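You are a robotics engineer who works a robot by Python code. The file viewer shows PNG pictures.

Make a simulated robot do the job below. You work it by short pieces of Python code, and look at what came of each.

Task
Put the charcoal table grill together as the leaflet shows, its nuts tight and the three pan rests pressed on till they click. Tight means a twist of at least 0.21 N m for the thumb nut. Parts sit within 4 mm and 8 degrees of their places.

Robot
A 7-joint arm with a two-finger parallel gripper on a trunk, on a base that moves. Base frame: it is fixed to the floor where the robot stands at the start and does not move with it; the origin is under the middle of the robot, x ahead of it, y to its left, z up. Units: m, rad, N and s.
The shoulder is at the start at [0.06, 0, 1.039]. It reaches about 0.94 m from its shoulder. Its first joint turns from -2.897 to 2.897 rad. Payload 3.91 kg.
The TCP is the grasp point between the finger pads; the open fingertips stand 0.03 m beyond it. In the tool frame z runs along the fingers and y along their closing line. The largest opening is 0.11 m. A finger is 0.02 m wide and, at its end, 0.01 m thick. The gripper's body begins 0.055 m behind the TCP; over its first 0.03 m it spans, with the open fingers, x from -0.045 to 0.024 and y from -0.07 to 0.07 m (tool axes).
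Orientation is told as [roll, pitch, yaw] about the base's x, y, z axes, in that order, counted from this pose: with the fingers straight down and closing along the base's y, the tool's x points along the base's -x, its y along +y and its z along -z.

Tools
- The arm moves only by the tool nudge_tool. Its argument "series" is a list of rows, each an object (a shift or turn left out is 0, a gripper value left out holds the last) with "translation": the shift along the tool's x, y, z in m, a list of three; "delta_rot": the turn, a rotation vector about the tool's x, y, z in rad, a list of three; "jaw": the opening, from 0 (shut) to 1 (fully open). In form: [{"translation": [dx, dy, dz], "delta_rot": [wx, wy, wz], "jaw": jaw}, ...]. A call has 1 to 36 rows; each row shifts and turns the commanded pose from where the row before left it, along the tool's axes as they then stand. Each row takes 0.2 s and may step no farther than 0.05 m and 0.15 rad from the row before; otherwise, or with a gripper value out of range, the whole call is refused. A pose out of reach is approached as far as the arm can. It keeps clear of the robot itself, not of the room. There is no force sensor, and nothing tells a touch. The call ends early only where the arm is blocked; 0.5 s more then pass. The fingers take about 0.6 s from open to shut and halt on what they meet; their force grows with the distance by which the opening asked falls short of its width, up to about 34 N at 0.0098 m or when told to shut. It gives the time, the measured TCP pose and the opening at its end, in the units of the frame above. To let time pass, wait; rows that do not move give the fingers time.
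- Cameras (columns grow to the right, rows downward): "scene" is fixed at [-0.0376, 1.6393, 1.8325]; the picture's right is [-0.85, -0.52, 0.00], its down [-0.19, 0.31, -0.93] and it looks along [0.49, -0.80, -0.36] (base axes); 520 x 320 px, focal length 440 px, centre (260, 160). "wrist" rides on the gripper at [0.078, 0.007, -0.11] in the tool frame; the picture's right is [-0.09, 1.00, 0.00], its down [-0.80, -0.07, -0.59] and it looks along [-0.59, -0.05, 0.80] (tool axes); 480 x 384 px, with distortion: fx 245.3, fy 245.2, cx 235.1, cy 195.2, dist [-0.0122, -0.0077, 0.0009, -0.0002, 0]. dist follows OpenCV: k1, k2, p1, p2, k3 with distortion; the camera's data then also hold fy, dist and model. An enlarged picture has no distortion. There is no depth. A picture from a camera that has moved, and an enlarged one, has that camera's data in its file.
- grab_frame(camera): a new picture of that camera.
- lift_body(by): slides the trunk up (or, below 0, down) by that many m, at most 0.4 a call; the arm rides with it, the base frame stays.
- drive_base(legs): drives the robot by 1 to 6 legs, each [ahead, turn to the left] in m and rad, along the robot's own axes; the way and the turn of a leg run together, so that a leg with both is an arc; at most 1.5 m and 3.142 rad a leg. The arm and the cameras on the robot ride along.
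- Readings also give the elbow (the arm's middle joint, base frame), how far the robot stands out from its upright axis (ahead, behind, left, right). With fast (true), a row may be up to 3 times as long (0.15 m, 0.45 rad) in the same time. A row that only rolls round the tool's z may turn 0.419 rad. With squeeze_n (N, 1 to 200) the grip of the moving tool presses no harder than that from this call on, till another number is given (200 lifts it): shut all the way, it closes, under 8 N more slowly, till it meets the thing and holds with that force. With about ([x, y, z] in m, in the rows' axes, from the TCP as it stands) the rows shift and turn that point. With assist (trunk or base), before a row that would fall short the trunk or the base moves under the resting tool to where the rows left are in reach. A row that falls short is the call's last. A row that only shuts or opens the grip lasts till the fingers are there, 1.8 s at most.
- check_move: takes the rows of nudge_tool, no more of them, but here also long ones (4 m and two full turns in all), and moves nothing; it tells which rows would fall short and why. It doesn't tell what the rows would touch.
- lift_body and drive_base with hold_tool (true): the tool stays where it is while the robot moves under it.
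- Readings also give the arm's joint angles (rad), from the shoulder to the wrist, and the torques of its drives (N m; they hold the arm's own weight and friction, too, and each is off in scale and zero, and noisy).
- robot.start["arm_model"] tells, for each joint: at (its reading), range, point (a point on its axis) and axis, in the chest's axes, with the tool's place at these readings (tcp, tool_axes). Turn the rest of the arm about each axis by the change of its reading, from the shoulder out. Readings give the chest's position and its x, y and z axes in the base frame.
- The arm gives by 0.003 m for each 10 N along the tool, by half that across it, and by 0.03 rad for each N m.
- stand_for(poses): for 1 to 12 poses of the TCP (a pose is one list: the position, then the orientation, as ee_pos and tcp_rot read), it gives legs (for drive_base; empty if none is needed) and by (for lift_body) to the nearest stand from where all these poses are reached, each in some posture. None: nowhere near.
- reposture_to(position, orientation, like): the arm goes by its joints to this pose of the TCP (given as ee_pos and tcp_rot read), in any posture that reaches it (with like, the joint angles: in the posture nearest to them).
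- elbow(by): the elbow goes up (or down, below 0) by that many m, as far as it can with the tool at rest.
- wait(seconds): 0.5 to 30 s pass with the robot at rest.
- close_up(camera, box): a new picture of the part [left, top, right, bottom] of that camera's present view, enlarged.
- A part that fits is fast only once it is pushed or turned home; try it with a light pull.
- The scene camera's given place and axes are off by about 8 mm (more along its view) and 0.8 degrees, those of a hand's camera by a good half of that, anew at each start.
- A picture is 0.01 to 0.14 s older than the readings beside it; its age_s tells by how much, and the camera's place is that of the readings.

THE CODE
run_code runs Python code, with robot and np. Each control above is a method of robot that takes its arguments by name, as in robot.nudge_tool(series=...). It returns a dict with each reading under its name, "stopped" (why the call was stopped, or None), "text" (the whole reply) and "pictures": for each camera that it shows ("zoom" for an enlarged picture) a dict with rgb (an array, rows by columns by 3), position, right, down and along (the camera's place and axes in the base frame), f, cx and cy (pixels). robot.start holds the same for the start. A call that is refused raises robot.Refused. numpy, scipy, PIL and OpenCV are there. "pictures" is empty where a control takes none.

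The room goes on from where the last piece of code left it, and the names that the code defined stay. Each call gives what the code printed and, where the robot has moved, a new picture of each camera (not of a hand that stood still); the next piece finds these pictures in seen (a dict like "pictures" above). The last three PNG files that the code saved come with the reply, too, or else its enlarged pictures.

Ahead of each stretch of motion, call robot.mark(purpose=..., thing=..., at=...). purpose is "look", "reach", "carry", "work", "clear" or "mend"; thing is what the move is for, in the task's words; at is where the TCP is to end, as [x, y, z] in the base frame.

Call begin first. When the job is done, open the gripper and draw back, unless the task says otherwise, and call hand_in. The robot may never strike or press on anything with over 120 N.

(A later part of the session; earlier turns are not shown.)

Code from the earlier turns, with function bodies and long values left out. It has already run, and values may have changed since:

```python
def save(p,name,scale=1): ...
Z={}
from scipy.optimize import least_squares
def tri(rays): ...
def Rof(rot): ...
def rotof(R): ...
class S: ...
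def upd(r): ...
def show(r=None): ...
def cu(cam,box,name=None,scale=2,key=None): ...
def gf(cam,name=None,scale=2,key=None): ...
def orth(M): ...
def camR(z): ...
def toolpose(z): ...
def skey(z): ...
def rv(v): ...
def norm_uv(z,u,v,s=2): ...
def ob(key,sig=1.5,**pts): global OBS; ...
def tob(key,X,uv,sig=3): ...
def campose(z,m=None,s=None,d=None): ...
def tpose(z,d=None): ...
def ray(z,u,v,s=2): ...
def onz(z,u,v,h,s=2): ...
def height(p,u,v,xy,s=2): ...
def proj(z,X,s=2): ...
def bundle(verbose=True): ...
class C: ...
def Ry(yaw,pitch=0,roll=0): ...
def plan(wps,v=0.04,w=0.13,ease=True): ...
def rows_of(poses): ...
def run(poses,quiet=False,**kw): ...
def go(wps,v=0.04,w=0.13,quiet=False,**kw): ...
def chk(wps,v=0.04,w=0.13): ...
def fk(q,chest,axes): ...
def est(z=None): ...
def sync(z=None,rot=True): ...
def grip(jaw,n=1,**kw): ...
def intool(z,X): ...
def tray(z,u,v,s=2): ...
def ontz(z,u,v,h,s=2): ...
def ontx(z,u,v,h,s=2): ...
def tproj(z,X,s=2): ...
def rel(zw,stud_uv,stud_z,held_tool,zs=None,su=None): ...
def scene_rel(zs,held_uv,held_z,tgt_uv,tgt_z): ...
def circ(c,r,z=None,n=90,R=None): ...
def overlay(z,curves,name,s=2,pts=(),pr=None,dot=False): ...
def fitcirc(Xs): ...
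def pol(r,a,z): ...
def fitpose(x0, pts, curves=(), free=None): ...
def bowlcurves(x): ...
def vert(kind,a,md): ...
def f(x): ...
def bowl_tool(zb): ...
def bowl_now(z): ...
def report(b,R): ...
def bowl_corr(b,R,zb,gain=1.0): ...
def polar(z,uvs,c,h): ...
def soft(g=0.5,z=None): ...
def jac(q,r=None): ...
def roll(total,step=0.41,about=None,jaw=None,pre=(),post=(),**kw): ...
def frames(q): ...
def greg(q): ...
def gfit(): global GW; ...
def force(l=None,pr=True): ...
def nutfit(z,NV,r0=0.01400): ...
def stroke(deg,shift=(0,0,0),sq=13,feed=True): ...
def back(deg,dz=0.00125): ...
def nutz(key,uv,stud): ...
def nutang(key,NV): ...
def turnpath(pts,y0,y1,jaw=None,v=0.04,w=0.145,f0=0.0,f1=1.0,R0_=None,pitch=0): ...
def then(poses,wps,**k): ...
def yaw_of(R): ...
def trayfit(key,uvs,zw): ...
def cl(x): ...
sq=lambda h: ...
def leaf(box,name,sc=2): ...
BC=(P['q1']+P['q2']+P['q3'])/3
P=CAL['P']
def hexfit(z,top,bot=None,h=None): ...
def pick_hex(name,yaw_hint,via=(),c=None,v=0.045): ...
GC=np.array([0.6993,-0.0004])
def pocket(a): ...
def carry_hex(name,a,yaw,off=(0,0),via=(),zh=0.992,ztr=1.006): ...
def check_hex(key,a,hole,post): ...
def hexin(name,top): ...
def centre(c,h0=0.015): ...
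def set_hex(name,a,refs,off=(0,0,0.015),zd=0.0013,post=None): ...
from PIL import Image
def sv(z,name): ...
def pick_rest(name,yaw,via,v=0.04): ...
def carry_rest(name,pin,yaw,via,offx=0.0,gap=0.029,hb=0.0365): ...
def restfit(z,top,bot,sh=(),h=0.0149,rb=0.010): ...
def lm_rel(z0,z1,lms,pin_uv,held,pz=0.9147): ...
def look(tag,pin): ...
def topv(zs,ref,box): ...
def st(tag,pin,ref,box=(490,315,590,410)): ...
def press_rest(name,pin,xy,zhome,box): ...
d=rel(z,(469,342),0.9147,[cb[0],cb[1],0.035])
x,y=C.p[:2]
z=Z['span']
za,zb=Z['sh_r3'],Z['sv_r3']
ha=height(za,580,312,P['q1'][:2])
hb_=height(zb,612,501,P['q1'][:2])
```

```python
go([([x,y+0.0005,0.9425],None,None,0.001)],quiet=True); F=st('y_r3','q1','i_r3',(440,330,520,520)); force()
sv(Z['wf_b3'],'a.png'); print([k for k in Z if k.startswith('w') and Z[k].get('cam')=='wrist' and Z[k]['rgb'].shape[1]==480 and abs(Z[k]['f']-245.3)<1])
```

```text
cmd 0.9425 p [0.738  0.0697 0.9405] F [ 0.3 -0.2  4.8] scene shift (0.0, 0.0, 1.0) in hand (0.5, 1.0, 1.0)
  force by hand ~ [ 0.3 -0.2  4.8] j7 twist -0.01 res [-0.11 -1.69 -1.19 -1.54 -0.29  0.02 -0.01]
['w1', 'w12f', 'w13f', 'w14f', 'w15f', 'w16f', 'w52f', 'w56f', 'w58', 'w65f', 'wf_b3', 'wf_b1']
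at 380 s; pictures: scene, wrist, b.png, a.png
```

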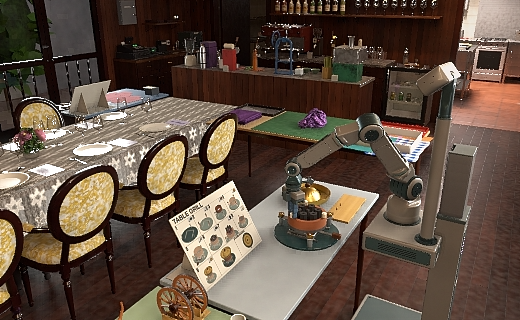

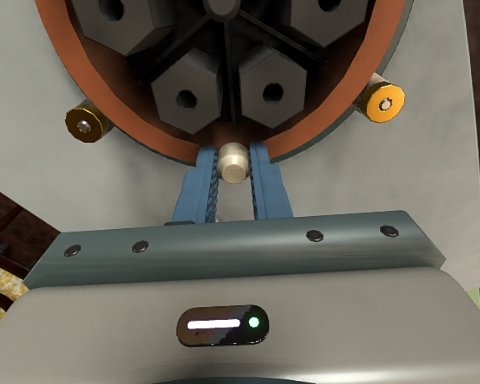

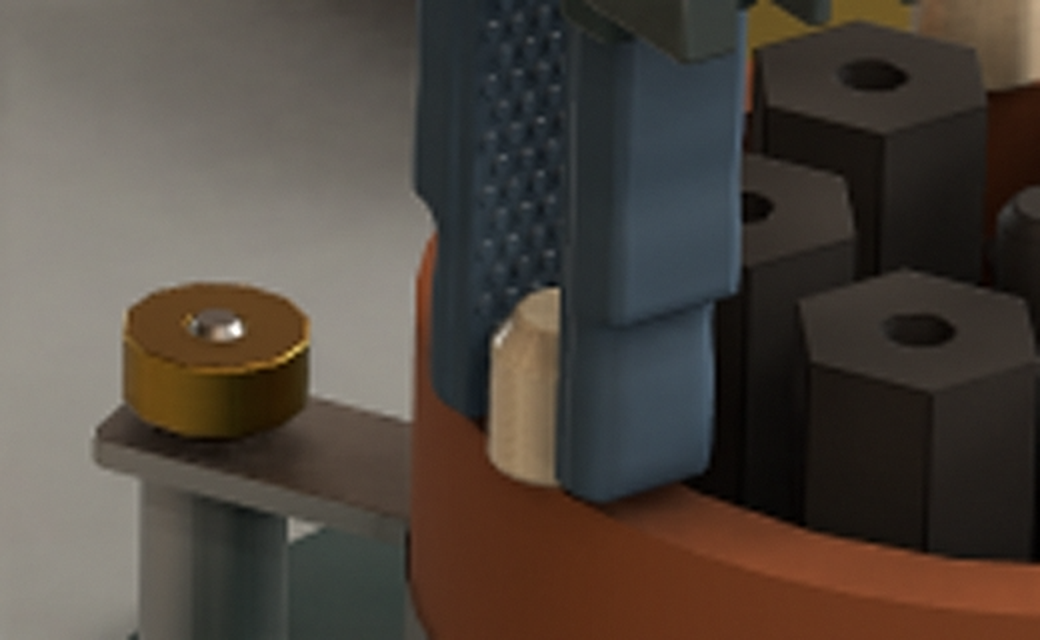

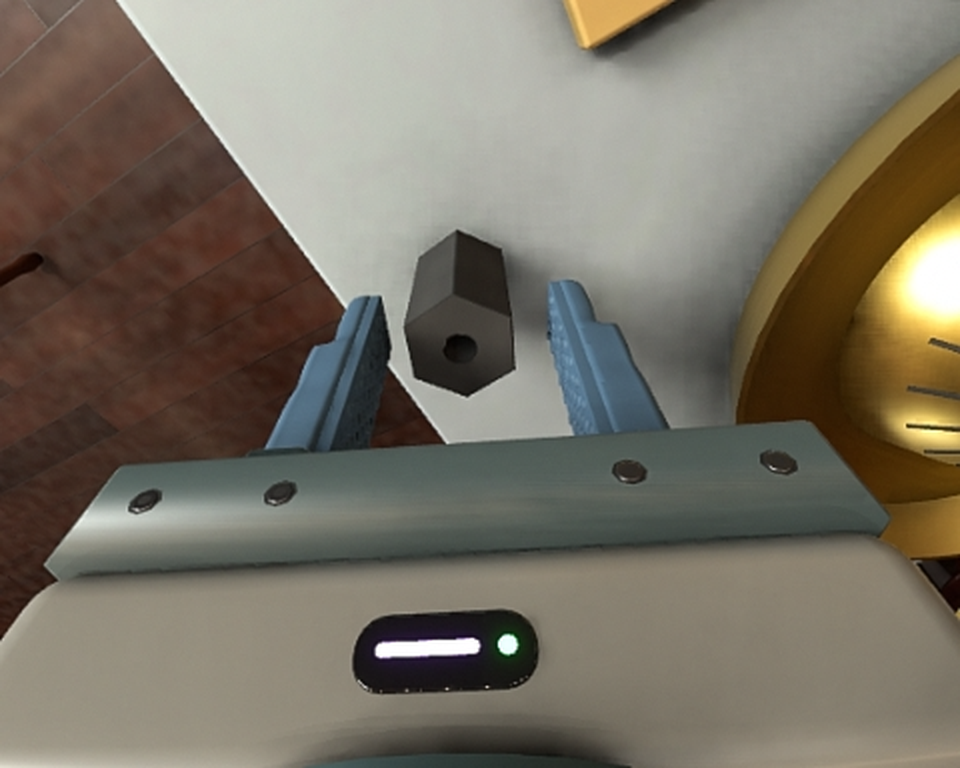

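```python
zs=Z['span']
sp=[(121,328),(906,355),(515,501),(420,177),(130,295),(890,385)]
wp=[('wf_b3',(737,410)),('wf_b3',(752,325)),('wf_b3',(960,88)),('wf_b3',(850,190)),('wf_b1',(505,9))]
def f(x):
    r=[np.linalg.norm(onz(zs,u,v,x[2])[:2]-x[:2])-x[3] for u,v in sp]
    r+=[np.linalg.norm(onz(Z[k],u,v,x[2])[:2]-x[:2])-x[3] for k,(u,v) in wp]
    return np.array(r)
s=least_squares(f,[0.868,-0.365,0.826,0.126]); print(s.x,(s.fun*1000).round(1))
PK=onz(zs,517,180,height(zs,517,180,s.x[:2])); print(PK)
print('knob width',np.linalg.norm(onz(zs,469,205,PK[2]-0.008)-onz(zs,564,208,PK[2]-0.008)),'knob base z',height(zs,514,252,PK[:2]))
overlay(zs,[circ(np.r_[s.x[:3]],s.x[3],n=72),circ(PK,0.010,n=24),circ(PK-[0,0,0.005],0.015,n=24),circ(PK-[0,0,0.024],0.015,n=24),circ(np.r_[s.x[:2],0.798],0.115,n=72)],'a.png')
```

```text
[ 0.861  -0.3493  0.8342  0.1242] [ 0.6  0.7  0.2  0.5 -0.4 -2.  -1.7  2.6 -0.3  0.7 -0.8]
[ 0.8611 -0.3492  0.8867]
knob width 0.030019278154882457 knob base z 0.8617475558501186
at 380 s; pictures: a.png
```

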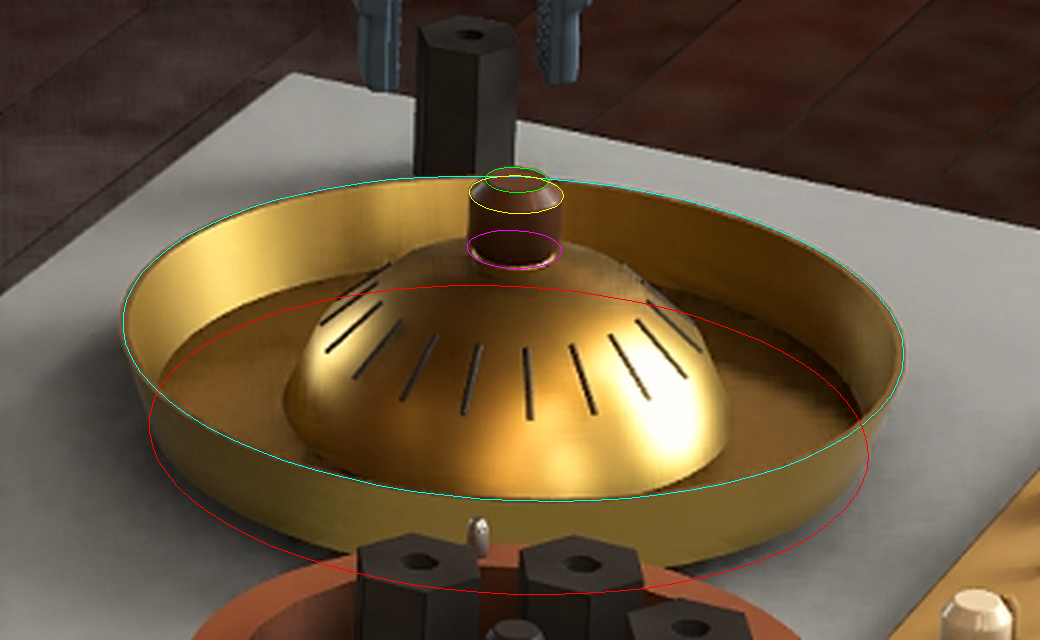

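```python
x,y=C.p[:2]
robot.mark(purpose='clear',thing='pan rest',at=[x,y,0.975])
go([([x,y,0.9395],None,None,0.004)],quiet=True); grip(0.30)
K=np.array([0.862,-0.3515])
robot.mark(purpose='reach',thing='pan',at=[*K,0.896])
ps=turnpath([C.p+[0,0,0.035],[0.755,0.02,0.98],[0.85,-0.31,0.955],[*K,0.93]],yaw_of(C.R),np.radians(26),jaw=0.55,v=0.045,f0=0.15)
run(then(ps,[([*K,0.905],None,None,0.012)]))
cu('wrist',[175,95,295,191],'a.png',key='wp_pan'); cu('scene',[288,195,326,225],'b.png',key='s_all3'); cu('scene',[280,172,336,210],'c.png',key='sp_pan');
```

```text
t 381.3 p [0.7381, 0.0691, 0.9372] rot [0.005, -0.003, 1.083] gap 0.0338 stopped None
  q [-1.122, 0.607, -0.646, 1.792, 0.461, 0.897, -0.82] tau [-0.88, -17.37, -3.34, -6.08, -0.13, 0.02, -0.04] base [0.2669, -0.2333, -0.005] chest [0.2725, -0.2314, 1.0399]
t 385.8 p [0.8609, -0.3525, 0.903] rot [0.005, 0.006, 0.452] gap 0.0604 stopped None
  q [-0.295, 0.794, -0.756, 1.662, 0.642, 0.958, -1.155] tau [0.14, -20.14, -4.23, -5.73, -0.02, 0.01, -0.16] base [0.2669, -0.2333, -0.005] chest [0.2725, -0.2315, 1.0402]
  err mm [-1.1 -1.  -2. ] mrad [ 1.8705  7.5829 -1.8006]
at 386 s; pictures: scene, wrist, a.png, b.png, c.png
```

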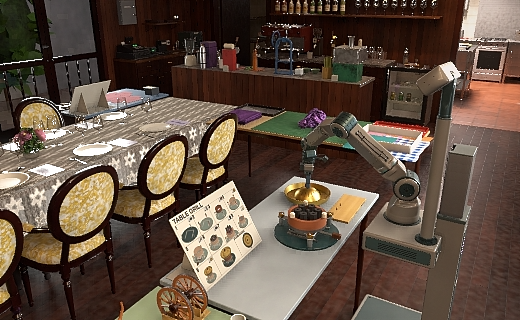

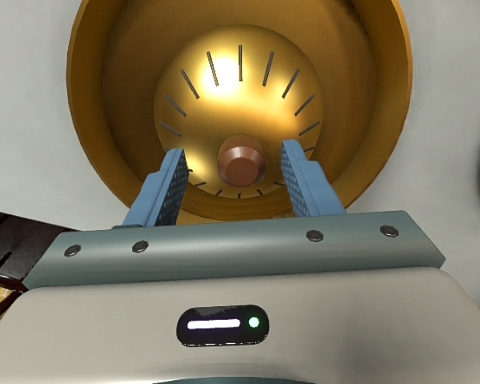

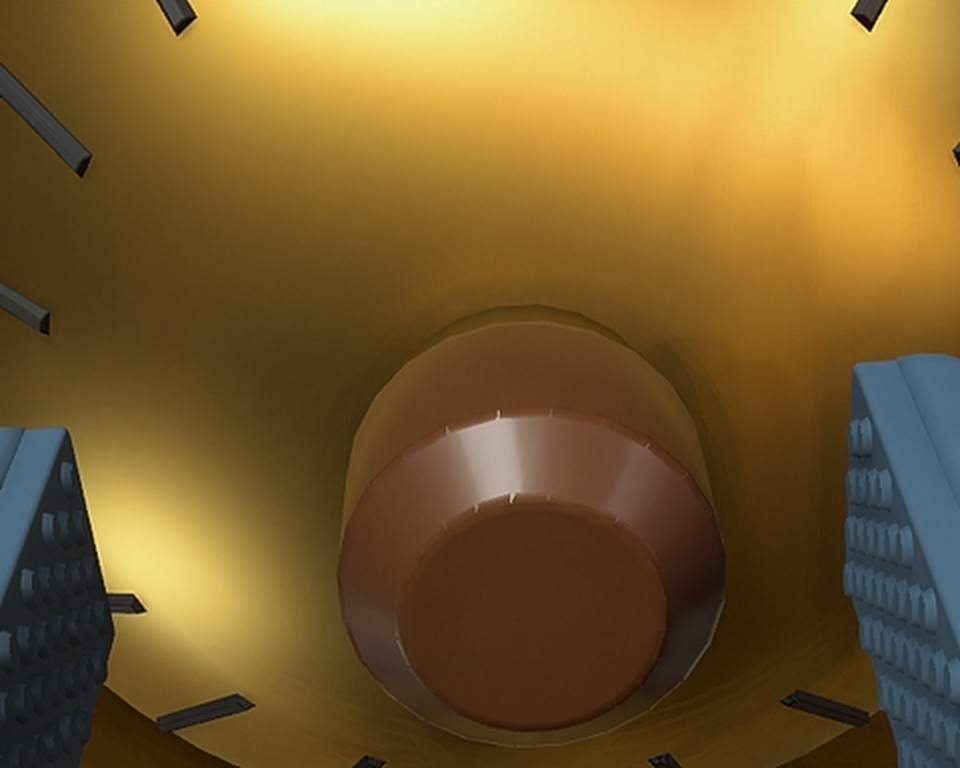

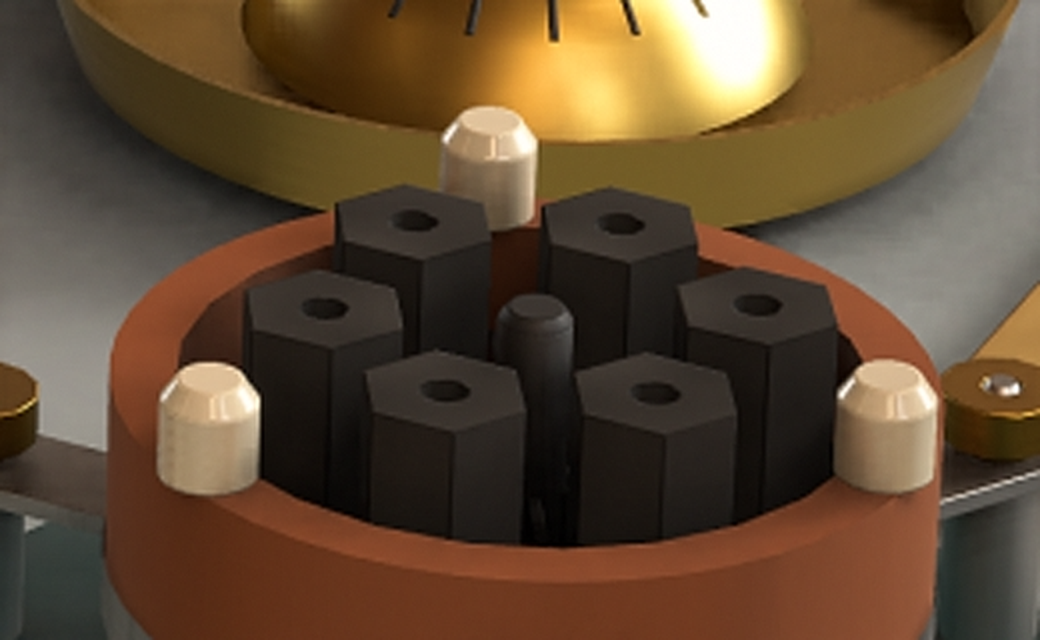

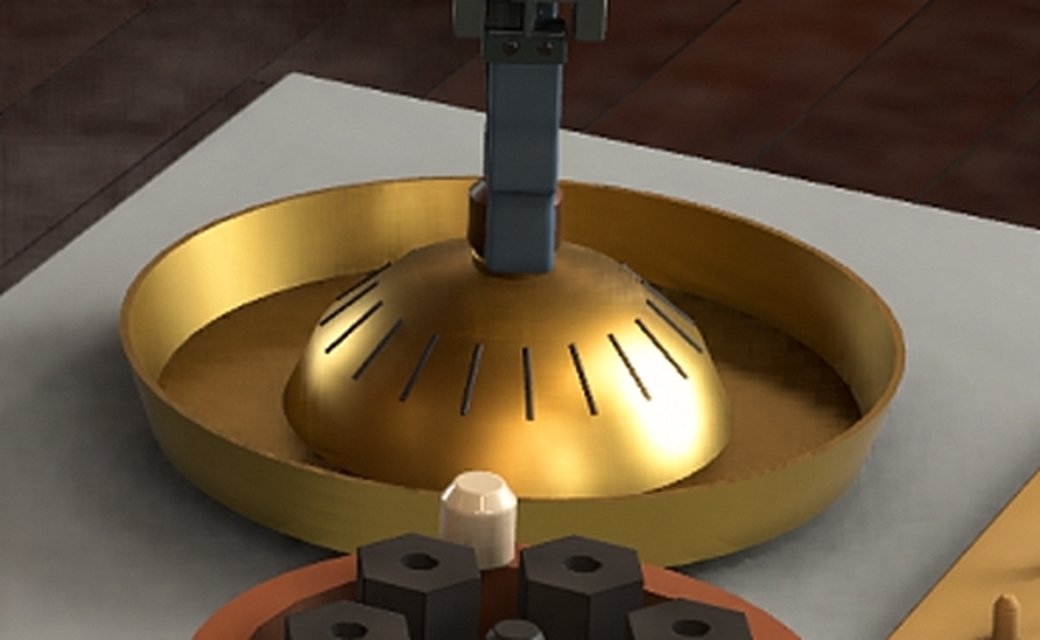

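```python
z=Z['wp_pan']
X,res=tri([ray(z,532,612),ray(Z['span'],517,180),ray(Z['sb1'],514,436)]); print(X,res,intool(z,X))
for h in (0.014,0.016,0.018):
    print(h,fitcirc([ontz(z,u,v,h) for u,v in [(397,612),(667,610),(530,493),(535,731),(440,522),(622,520)]]))
print('rests',[onz(Z['s_all3'],u,v,0.9252).round(4) for u,v in [(490,121),(210,378),(888,376)]])
print('centre',np.mean([P[k] for k in ('q1','q2','q3')],0),BC,GC)
cu('scene',[215,232,250,260],'a.png'); cu('scene',[168,180,265,290],'b.png');
```

```text
[ 0.8602 -0.3472  0.8879] [4.372597351016449e-05, 0.00020910367835432728, 0.0002423903929919172] [-0.0013  0.0049  0.0154]
0.014 (array([-0.0007,  0.0048]), np.float64(0.010176534637264456))
0.016 (array([-0.0019,  0.0048]), np.float64(0.01033984148124722))
0.018 (array([-0.0031,  0.0048]), np.float64(0.010503148325229921))
rests [array([ 0.7429, -0.0714,  0.9252]), array([0.7398, 0.0687, 0.9252]), array([ 0.6198, -0.0044,  0.9252])]
centre [ 0.6998 -0.0001  0.9146] [0.6999 0.     0.9148] [ 0.6993 -0.0004]
at 386 s; pictures: a.png, b.png
```

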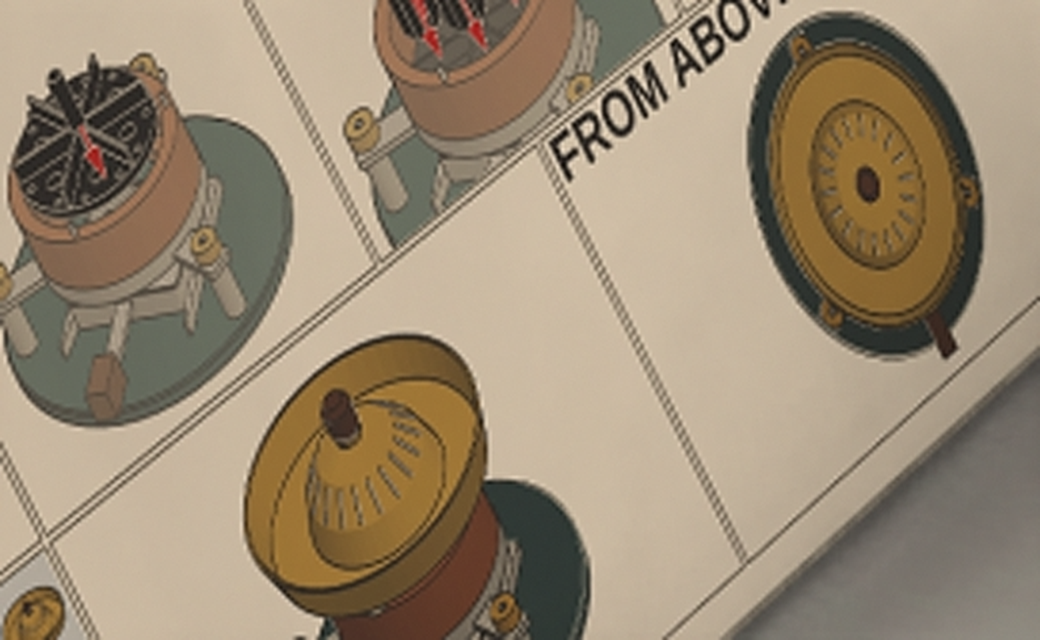

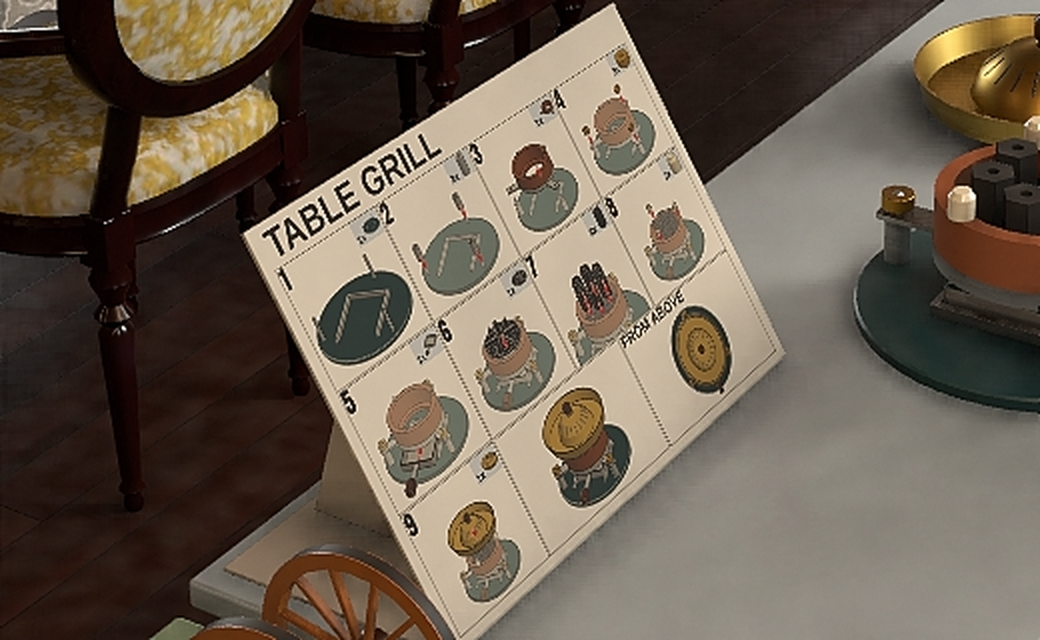

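```python
KX=X.copy(); dl=intool(z,X)-[0,0,0.0074]
go([(C.p+C.R@dl,None,None,0.006)])
grip(0.0,squeeze_n=200); force()
zg=cu('wrist',[175,95,295,191],key='wg_pan'); cu('scene',[280,172,336,210],key='sg_pan'); zpick=C.p[2]; print(C.p)
T=np.array([0.6998,-0.0001])
robot.mark(purpose='carry',thing='pan',at=[*T,1.02])
run(turnpath([C.p+[0,0,0.04],[0.84,-0.30,1.003],[0.805,-0.23,1.047],[0.715,-0.035,1.05],[*T,zpick+0.1272+0.011]],yaw_of(C.R),yaw_of(C.R),v=0.035)); force()
cu('wrist',[175,95,295,191],'a.png',key='wh_pan'); gf('wrist',key='wf_pan'); cu('scene',[272,184,344,230],'b.png',key='sh_pan');
```

```text
t 386.6 p [0.8603, -0.3481, 0.8952] rot [0.004, 0.006, 0.452] gap 0.0604 stopped None
  q [-0.298, 0.801, -0.747, 1.674, 0.649, 0.939, -1.154] tau [-0.15, -20.28, -4.47, -5.2, -0.07, 0.06, -0.13] base [0.2669, -0.2333, -0.005] chest [0.2726, -0.2316, 1.0402]
  err mm [-0.7078 -1.5272 -1.7979] mrad [ 0.9713  7.1454 -1.7976]
t 387.5 p [0.8604, -0.3478, 0.8951] rot [0.004, 0.006, 0.453] gap 0.0294 stopped None
  q [-0.298, 0.801, -0.747, 1.674, 0.649, 0.939, -1.154] tau [-0.32, -19.95, -4.35, -5.37, 0.0, 0.0, -0.12] base [0.2669, -0.2333, -0.005] chest [0.2726, -0.2316, 1.0402]
  force by hand ~ [ 0.4  0.  -0.6] j7 twist -0.02 res [-0.07  0.37  0.06 -0.09  0.03 -0.02 -0.02]
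[ 0.861  -0.3466  0.897 ]
t 391.7 p [0.7001, -0.0019, 1.033] rot [0.004, 0.006, 0.453] gap 0.0294 stopped None
  q [-1.325, 0.344, -0.922, 1.929, 0.323, 1.03, -0.197] tau [-0.01, -14.86, -3.3, -8.98, -0.07, 0.11, -0.14] base [0.2669, -0.2333, -0.005] chest [0.2728, -0.2313, 1.0396]
  err mm [ 0.3    -1.8    -2.1979] mrad [ 0.9677  7.1459 -0.7976]
  force by hand ~ [-0.  -0.7  8.4] j7 twist -0.04 res [ 0.24 -2.6  -1.18 -2.36 -0.07  0.06 -0.04]
at 392 s; pictures: scene, wrist, a.png, b.png
```

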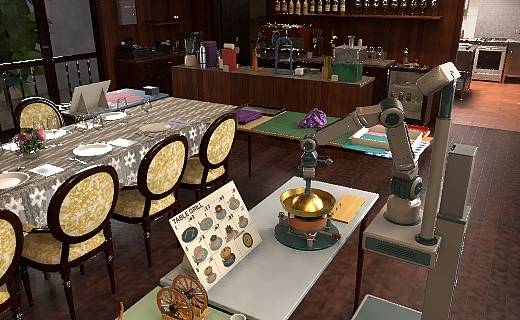

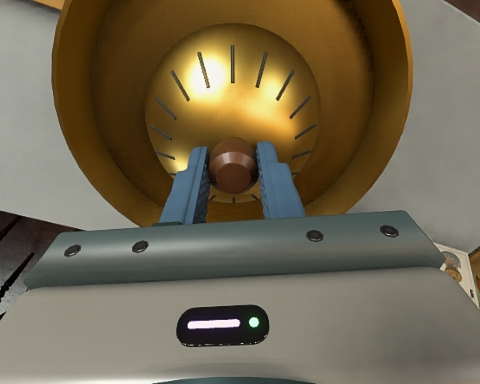

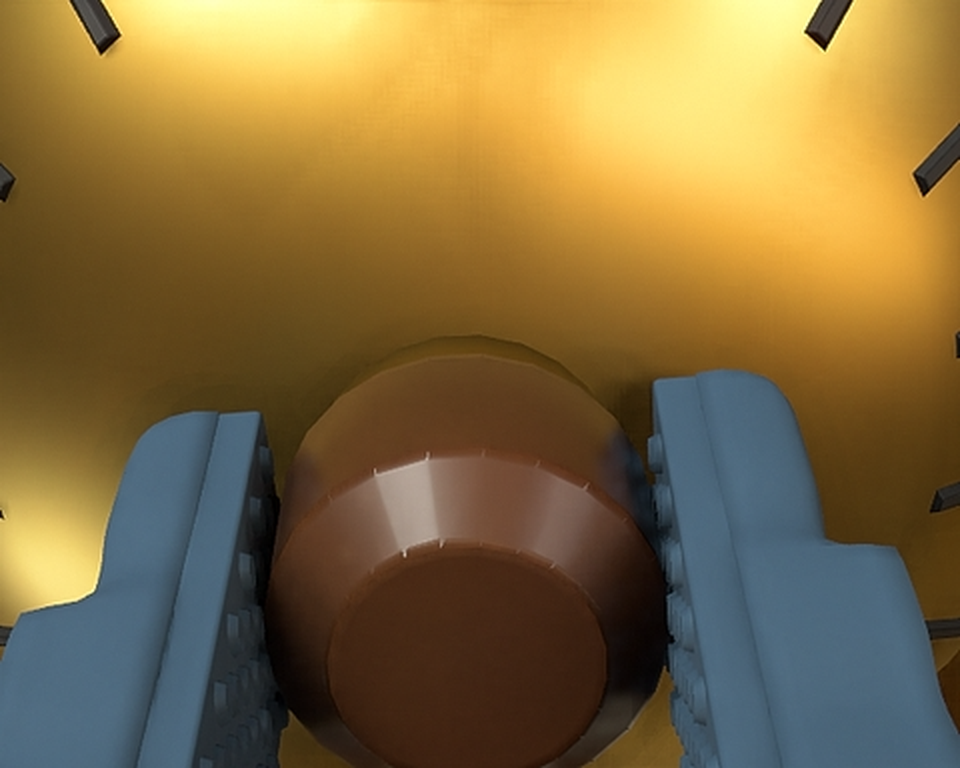

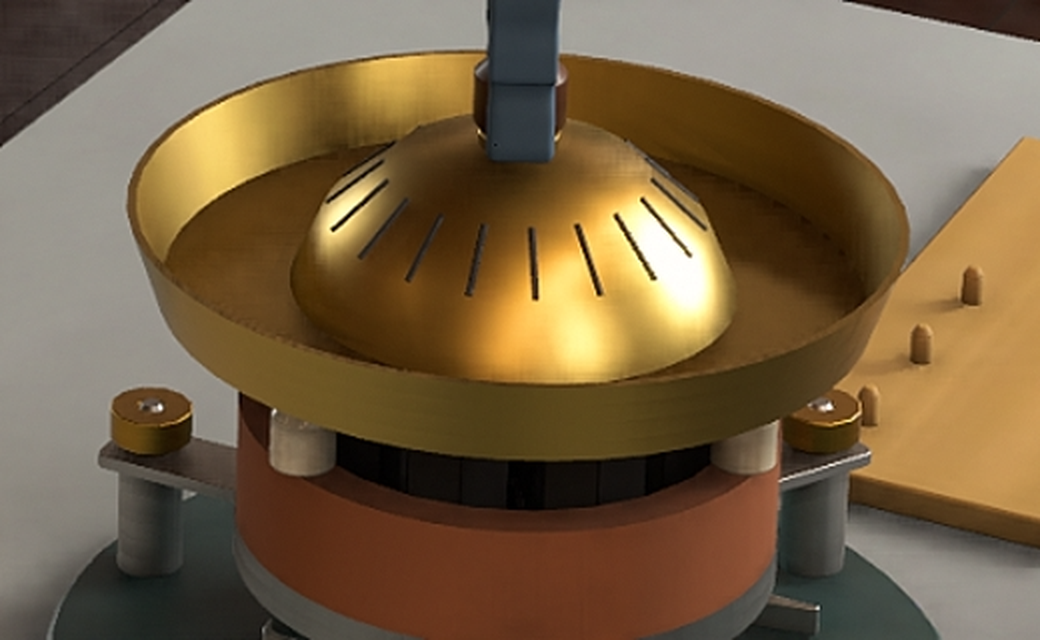

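```python
z=Z['wh_pan']; kt=ontz(z,467,657,0.0075); p,R=tpose(z); Kw=p+R@kt; print('knob in tool',kt,'world',Kw,S.p,'pick',tpose(Z['wg_pan'])[0])
print('in hand shift',topv(z,Z['wg_pan'],(330,440,610,700)))
zs=cu('scene',[276,184,340,224],'a.png',key='sh_pan2')
hr=Kw[2]-0.0526
overlay(zs,[circ(np.r_[T,hr],0.1242,n=120),circ(np.r_[T,0.903],0.09,n=120)]+[circ(np.r_[P[k][:2],0.903],0.0106,n=24) for k in ('q1','q3')],'b.png')
zp=Z['span']; overlay(zp,[circ(np.r_[KX[:2],KX[2]-0.0526],0.1242,n=120)],'c.png')
```

```text
knob in tool [0.0002 0.0001 0.0075] world [ 0.7003 -0.0021  1.0249] [ 0.7001 -0.0019  1.033 ] pick [ 0.8604 -0.3471  0.8956]
in hand shift (-12.0, 2.5, 0.97)
at 392 s; pictures: a.png, b.png, c.png
```

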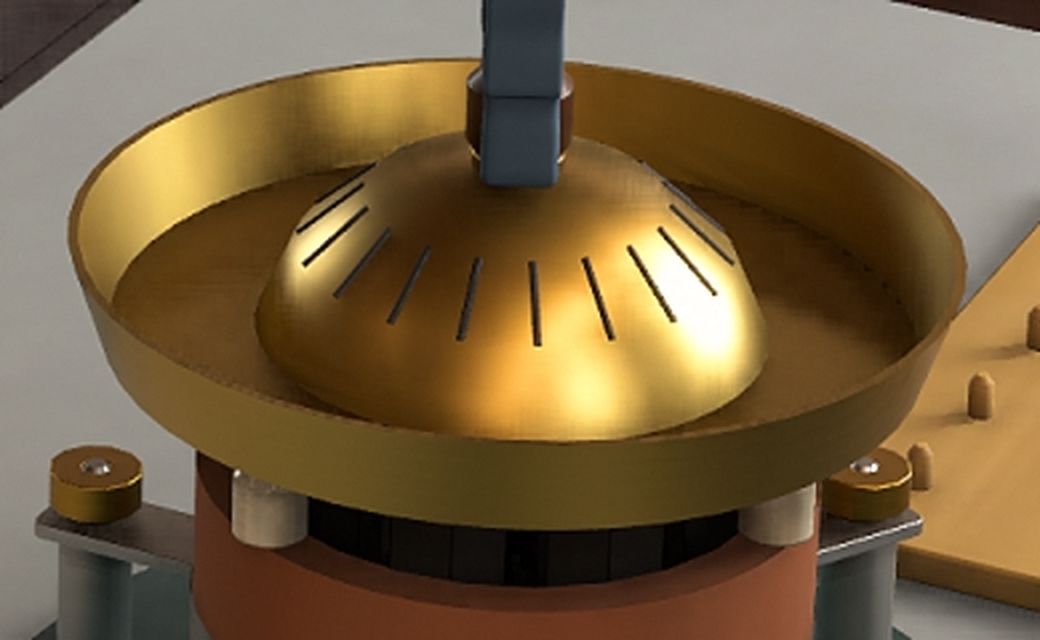

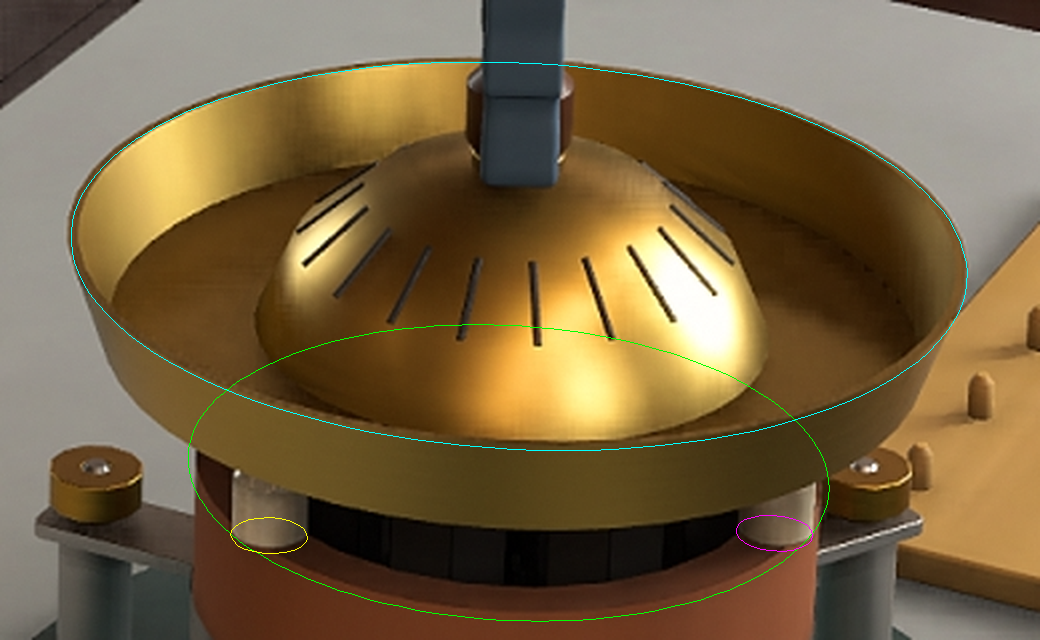

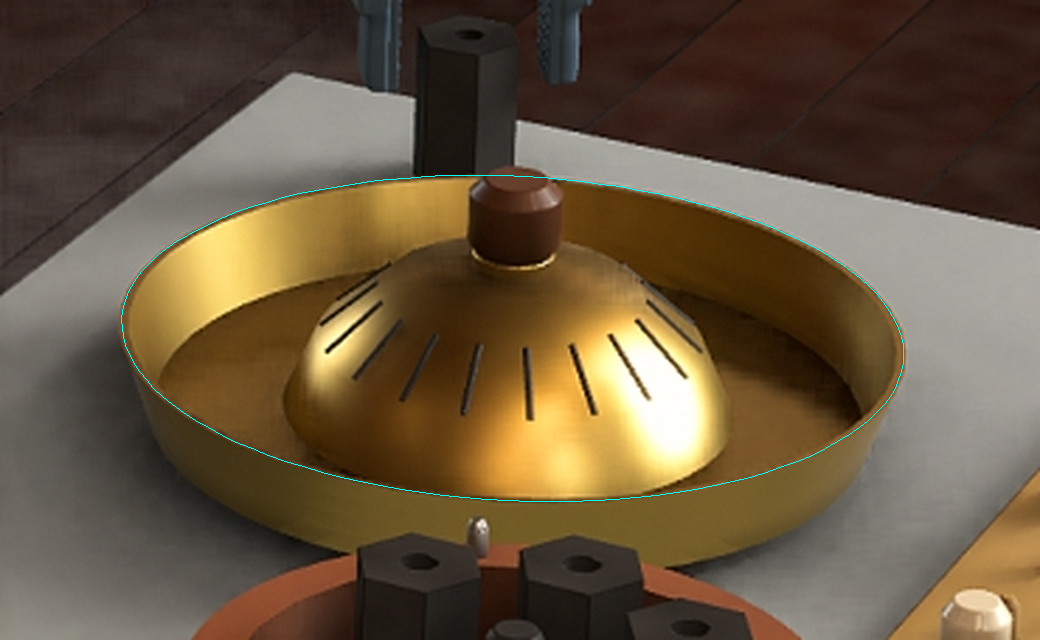

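```python
xy=C.p[:2]+[-0.0011,0.0013]; z0=C.p[2]
go([(np.r_[xy,z0-0.006],None,None,0.004),(np.r_[xy,z0-0.0115],None,None,0.003)]); F,_=force()
for k in range(4):
    if F[2]<1.5: break
    go([(C.p+[0,0,-0.0025],None,None,0.0015)]); F,_=force()
zs=cu('scene',[276,186,340,226],'a.png',key='sl_pan'); cu('wrist',[175,95,295,191],'c.png',key='wl_pan')
p,R=tpose(Z['wl_pan']); Kw=p+R@kt; print(Kw)
overlay(zs,[circ(np.r_[T,Kw[2]-0.0526],0.1242,n=120)]+[circ(np.r_[P[k][:2],0.903],0.0106,n=24) for k in ('q1','q3')],'b.png')
```

```text
t 393.0 p [0.6987, 0.0012, 1.0207] rot [0.003, 0.006, 0.452] gap 0.0294 stopped None
  q [-1.316, 0.36, -0.908, 1.944, 0.339, 1.002, -0.204] tau [-0.55, -14.92, -3.22, -8.94, -0.09, 0.14, -0.05] base [0.2669, -0.2333, -0.005] chest [0.2728, -0.2313, 1.0396]
  err mm [ 0.      0.     -2.9979] mrad [ 0.0721  6.7078 -1.7946]
  force by hand ~ [-0.4  0.1  8.3] j7 twist 0.05 res [-0.3  -2.37 -1.02 -2.44 -0.09  0.09  0.05]
t 393.6 p [0.6987, 0.0004, 1.0204] rot [0.004, 0.008, 0.453] gap 0.0294 stopped None
  q [-1.316, 0.36, -0.906, 1.95, 0.34, 0.997, -0.204] tau [-0.13, -14.29, -2.89, -8.69, -0.06, 0.08, -0.13] base [0.2669, -0.2333, -0.005] chest [0.2729, -0.2312, 1.0396]
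  err mm [ 0.     -0.8    -0.7979] mrad [ 0.0917  8.9438 -0.8016]
  force by hand ~ [0.4 0.  6.5] j7 twist -0.03 res [ 0.12 -1.75 -0.7  -2.22 -0.06  0.03 -0.03]
t 394.2 p [0.6989, 0.001, 1.0174] rot [0.002, 0.006, 0.452] gap 0.0294 stopped None
  q [-1.312, 0.363, -0.902, 1.953, 0.344, 0.991, -0.208] tau [-0.69, -14.74, -2.77, -8.7, -0.01, 0.0, -0.13] base [0.2669, -0.2333, -0.005] chest [0.2728, -0.2313, 1.0396]
  err mm [ 0.2    -0.2    -1.2979] mrad [-0.827   6.2702 -1.7916]
  force by hand ~ [-0.   0.8  7. ] j7 twist -0.03 res [-0.44 -2.14 -0.57 -2.25 -0.01 -0.05 -0.03]
t 394.8 p [0.6993, 0.0017, 1.0149] rot [0.004, 0.005, 0.454] gap 0.0294 stopped None
  q [-1.311, 0.367, -0.901, 1.953, 0.347, 0.99, -0.209] tau [0.67, -12.78, -2.86, -8.04, -0.19, -0.32, -0.16] base [0.2669, -0.2333, -0.005] chest [0.2726, -0.2313, 1.0396]
  err mm [ 0.6     0.5    -1.2979] mrad [1.4026 6.2476 0.2044]
  force by hand ~ [ 2.9 -0.2  1.7] j7 twist -0.06 res [ 0.92 -0.11 -0.63 -1.61 -0.19 -0.37 -0.06]
t 395.5 p [0.6994, 0.0016, 1.0149] rot [0.004, 0.005, 0.454] gap 0.0294 stopped None
  q [-1.309, 0.368, -0.899, 1.951, 0.347, 0.99, -0.209] tau [0.57, -10.24, -1.51, -5.48, 0.06, -0.13, -0.12] base [0.2669, -0.2333, -0.005] chest [0.2722, -0.2316, 1.0397]
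  err mm [0.7    0.4    1.2021] mrad [1.4026 6.2476 0.2044]
  force by hand ~ [ 2.2  0.1 -6.6] j7 twist -0.02 res [ 0.82  2.47  0.72  0.95  0.06 -0.18 -0.02]
[0.6987 0.0011 1.008 ]
at 396 s; pictures: scene, wrist, a.png, c.png, b.png
```

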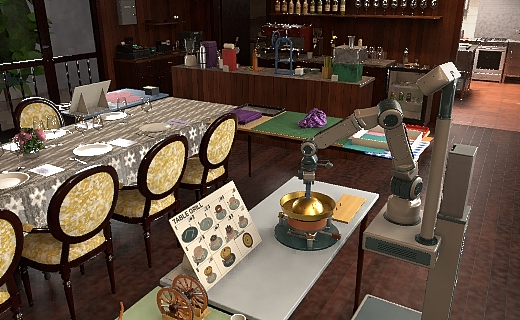

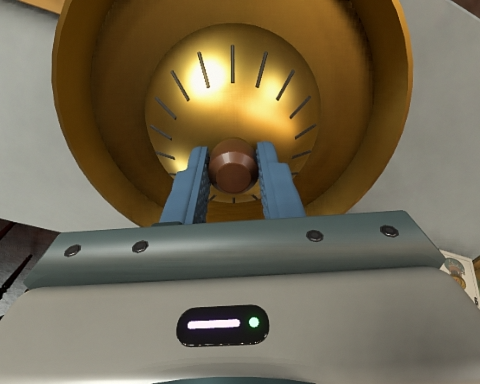

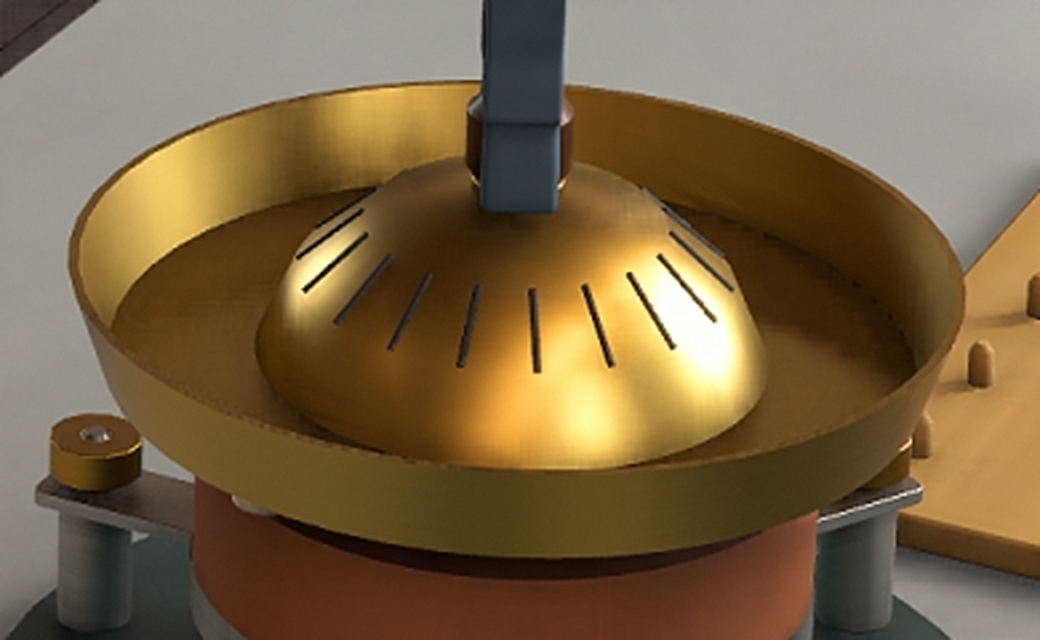

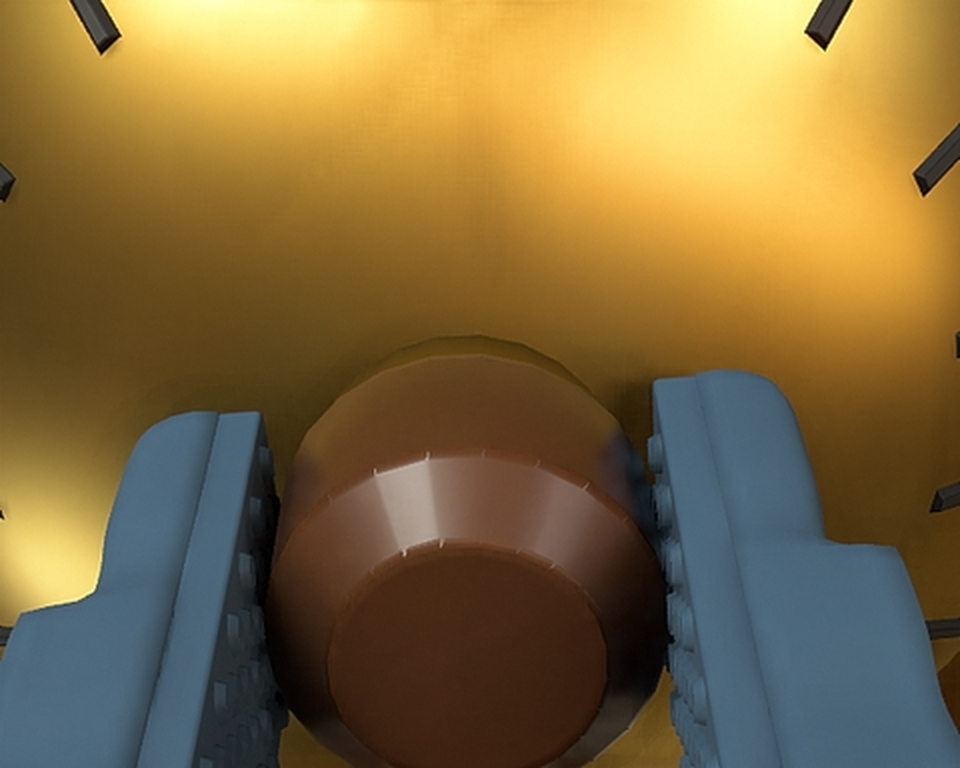

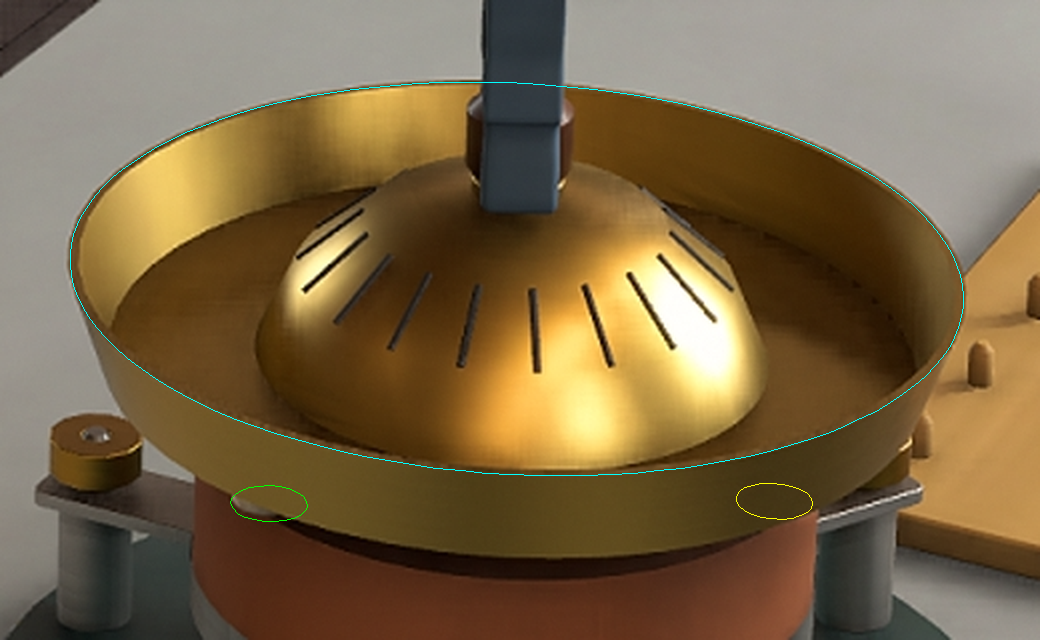

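```python
E=np.array([0.62,-0.13,1.13])
robot.mark(purpose='clear',thing='pan',at=E.tolist())
go([(C.p+[0,0,0.002],None,0.55)],quiet=True); 
if S.gap<0.055: grip(0.55)
run(turnpath([C.p+[0,0,0.045],[0.68,-0.035,1.095],E],yaw_of(C.R),yaw_of(C.R),jaw=0.8,v=0.035))
cu('scene',[272,186,344,256],'a.png',key='s_end'); gf('wrist','b.png',key='w_end'); cu('scene',[276,186,340,226],'c.png',key='s_end2');
```

```text
t 398.6 p [0.6198, -0.1305, 1.1285] rot [0.003, 0.004, 0.451] gap 0.0878 stopped None
  q [-1.431, -0.34, -0.867, 2.114, -0.265, 1.267, 0.222] tau [-0.62, 0.25, 2.82, -7.33, 0.05, 0.16, -0.16] base [0.2669, -0.2333, -0.005] chest [0.2726, -0.2314, 1.0397]
  err mm [-0.2 -0.5 -1.5] mrad [ 0.9497  4.909  -2.7916]
at 399 s; pictures: scene, wrist, a.png, b.png, c.png
```

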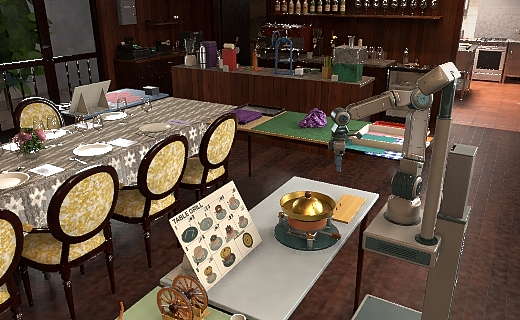

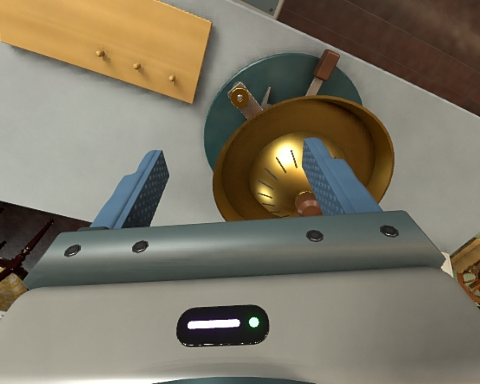

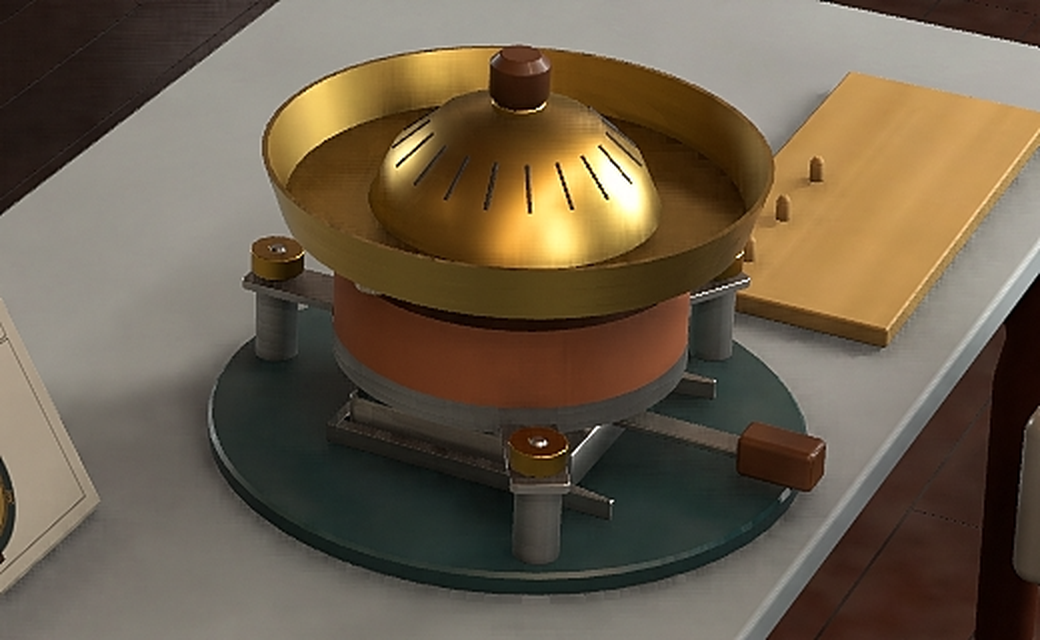

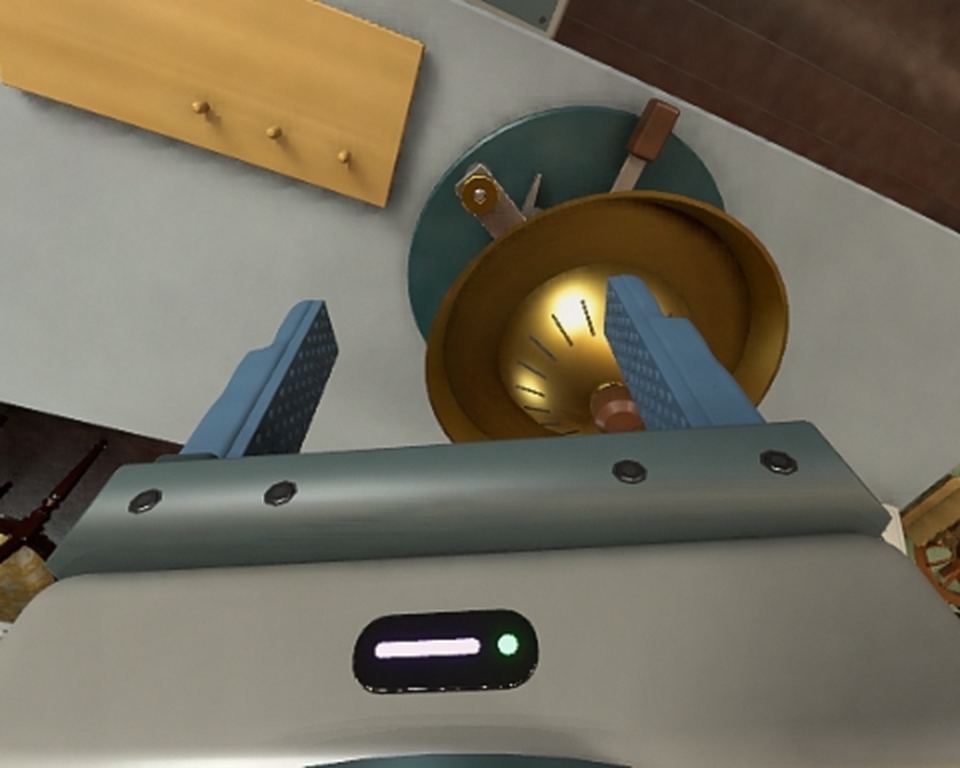

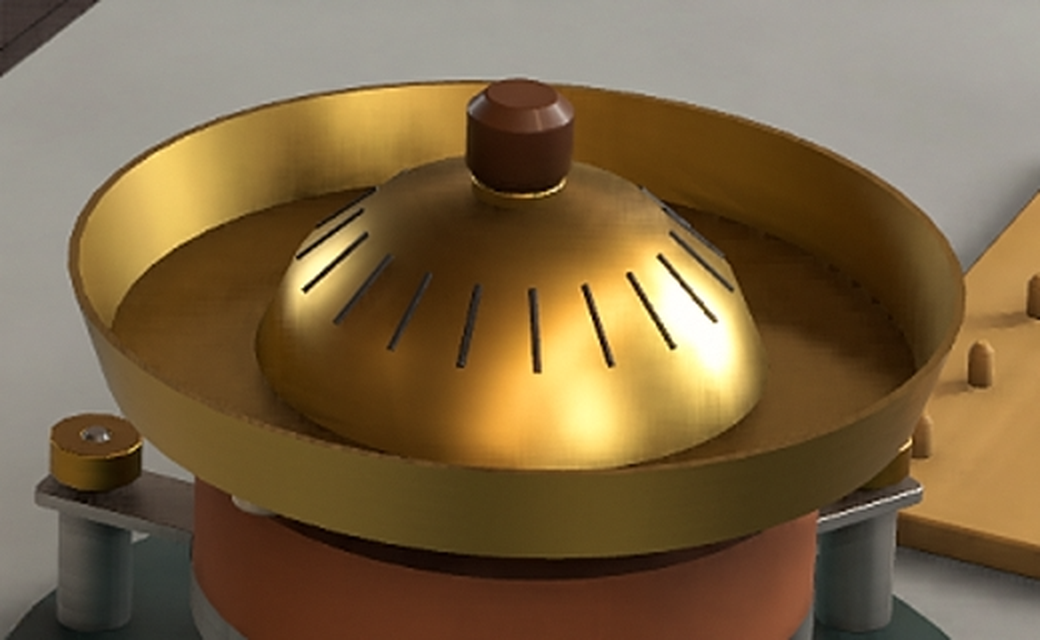

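```python
zw=cu('wrist',[200,60,410,228],'a.png',key='w_end2')
hr=0.9554
overlay(zw,[circ(np.r_[T,hr],0.125,n=120),circ(np.r_[T,1.008],0.0103,n=36)],'b.png',pts=[P['s2t']])
print('knob by scene',onz(Z['s_end2'],520,94,1.008))
a=robot.start['pictures']['scene']['rgb']; b=gf('scene')['rgb']
Image.fromarray(np.vstack([a,b])).resize((1040,1280),Image.LANCZOS).save('c.png')
```

```text
knob by scene [ 0.7007 -0.0013  1.008 ]
at 399 s; pictures: a.png, b.png, c.png
```

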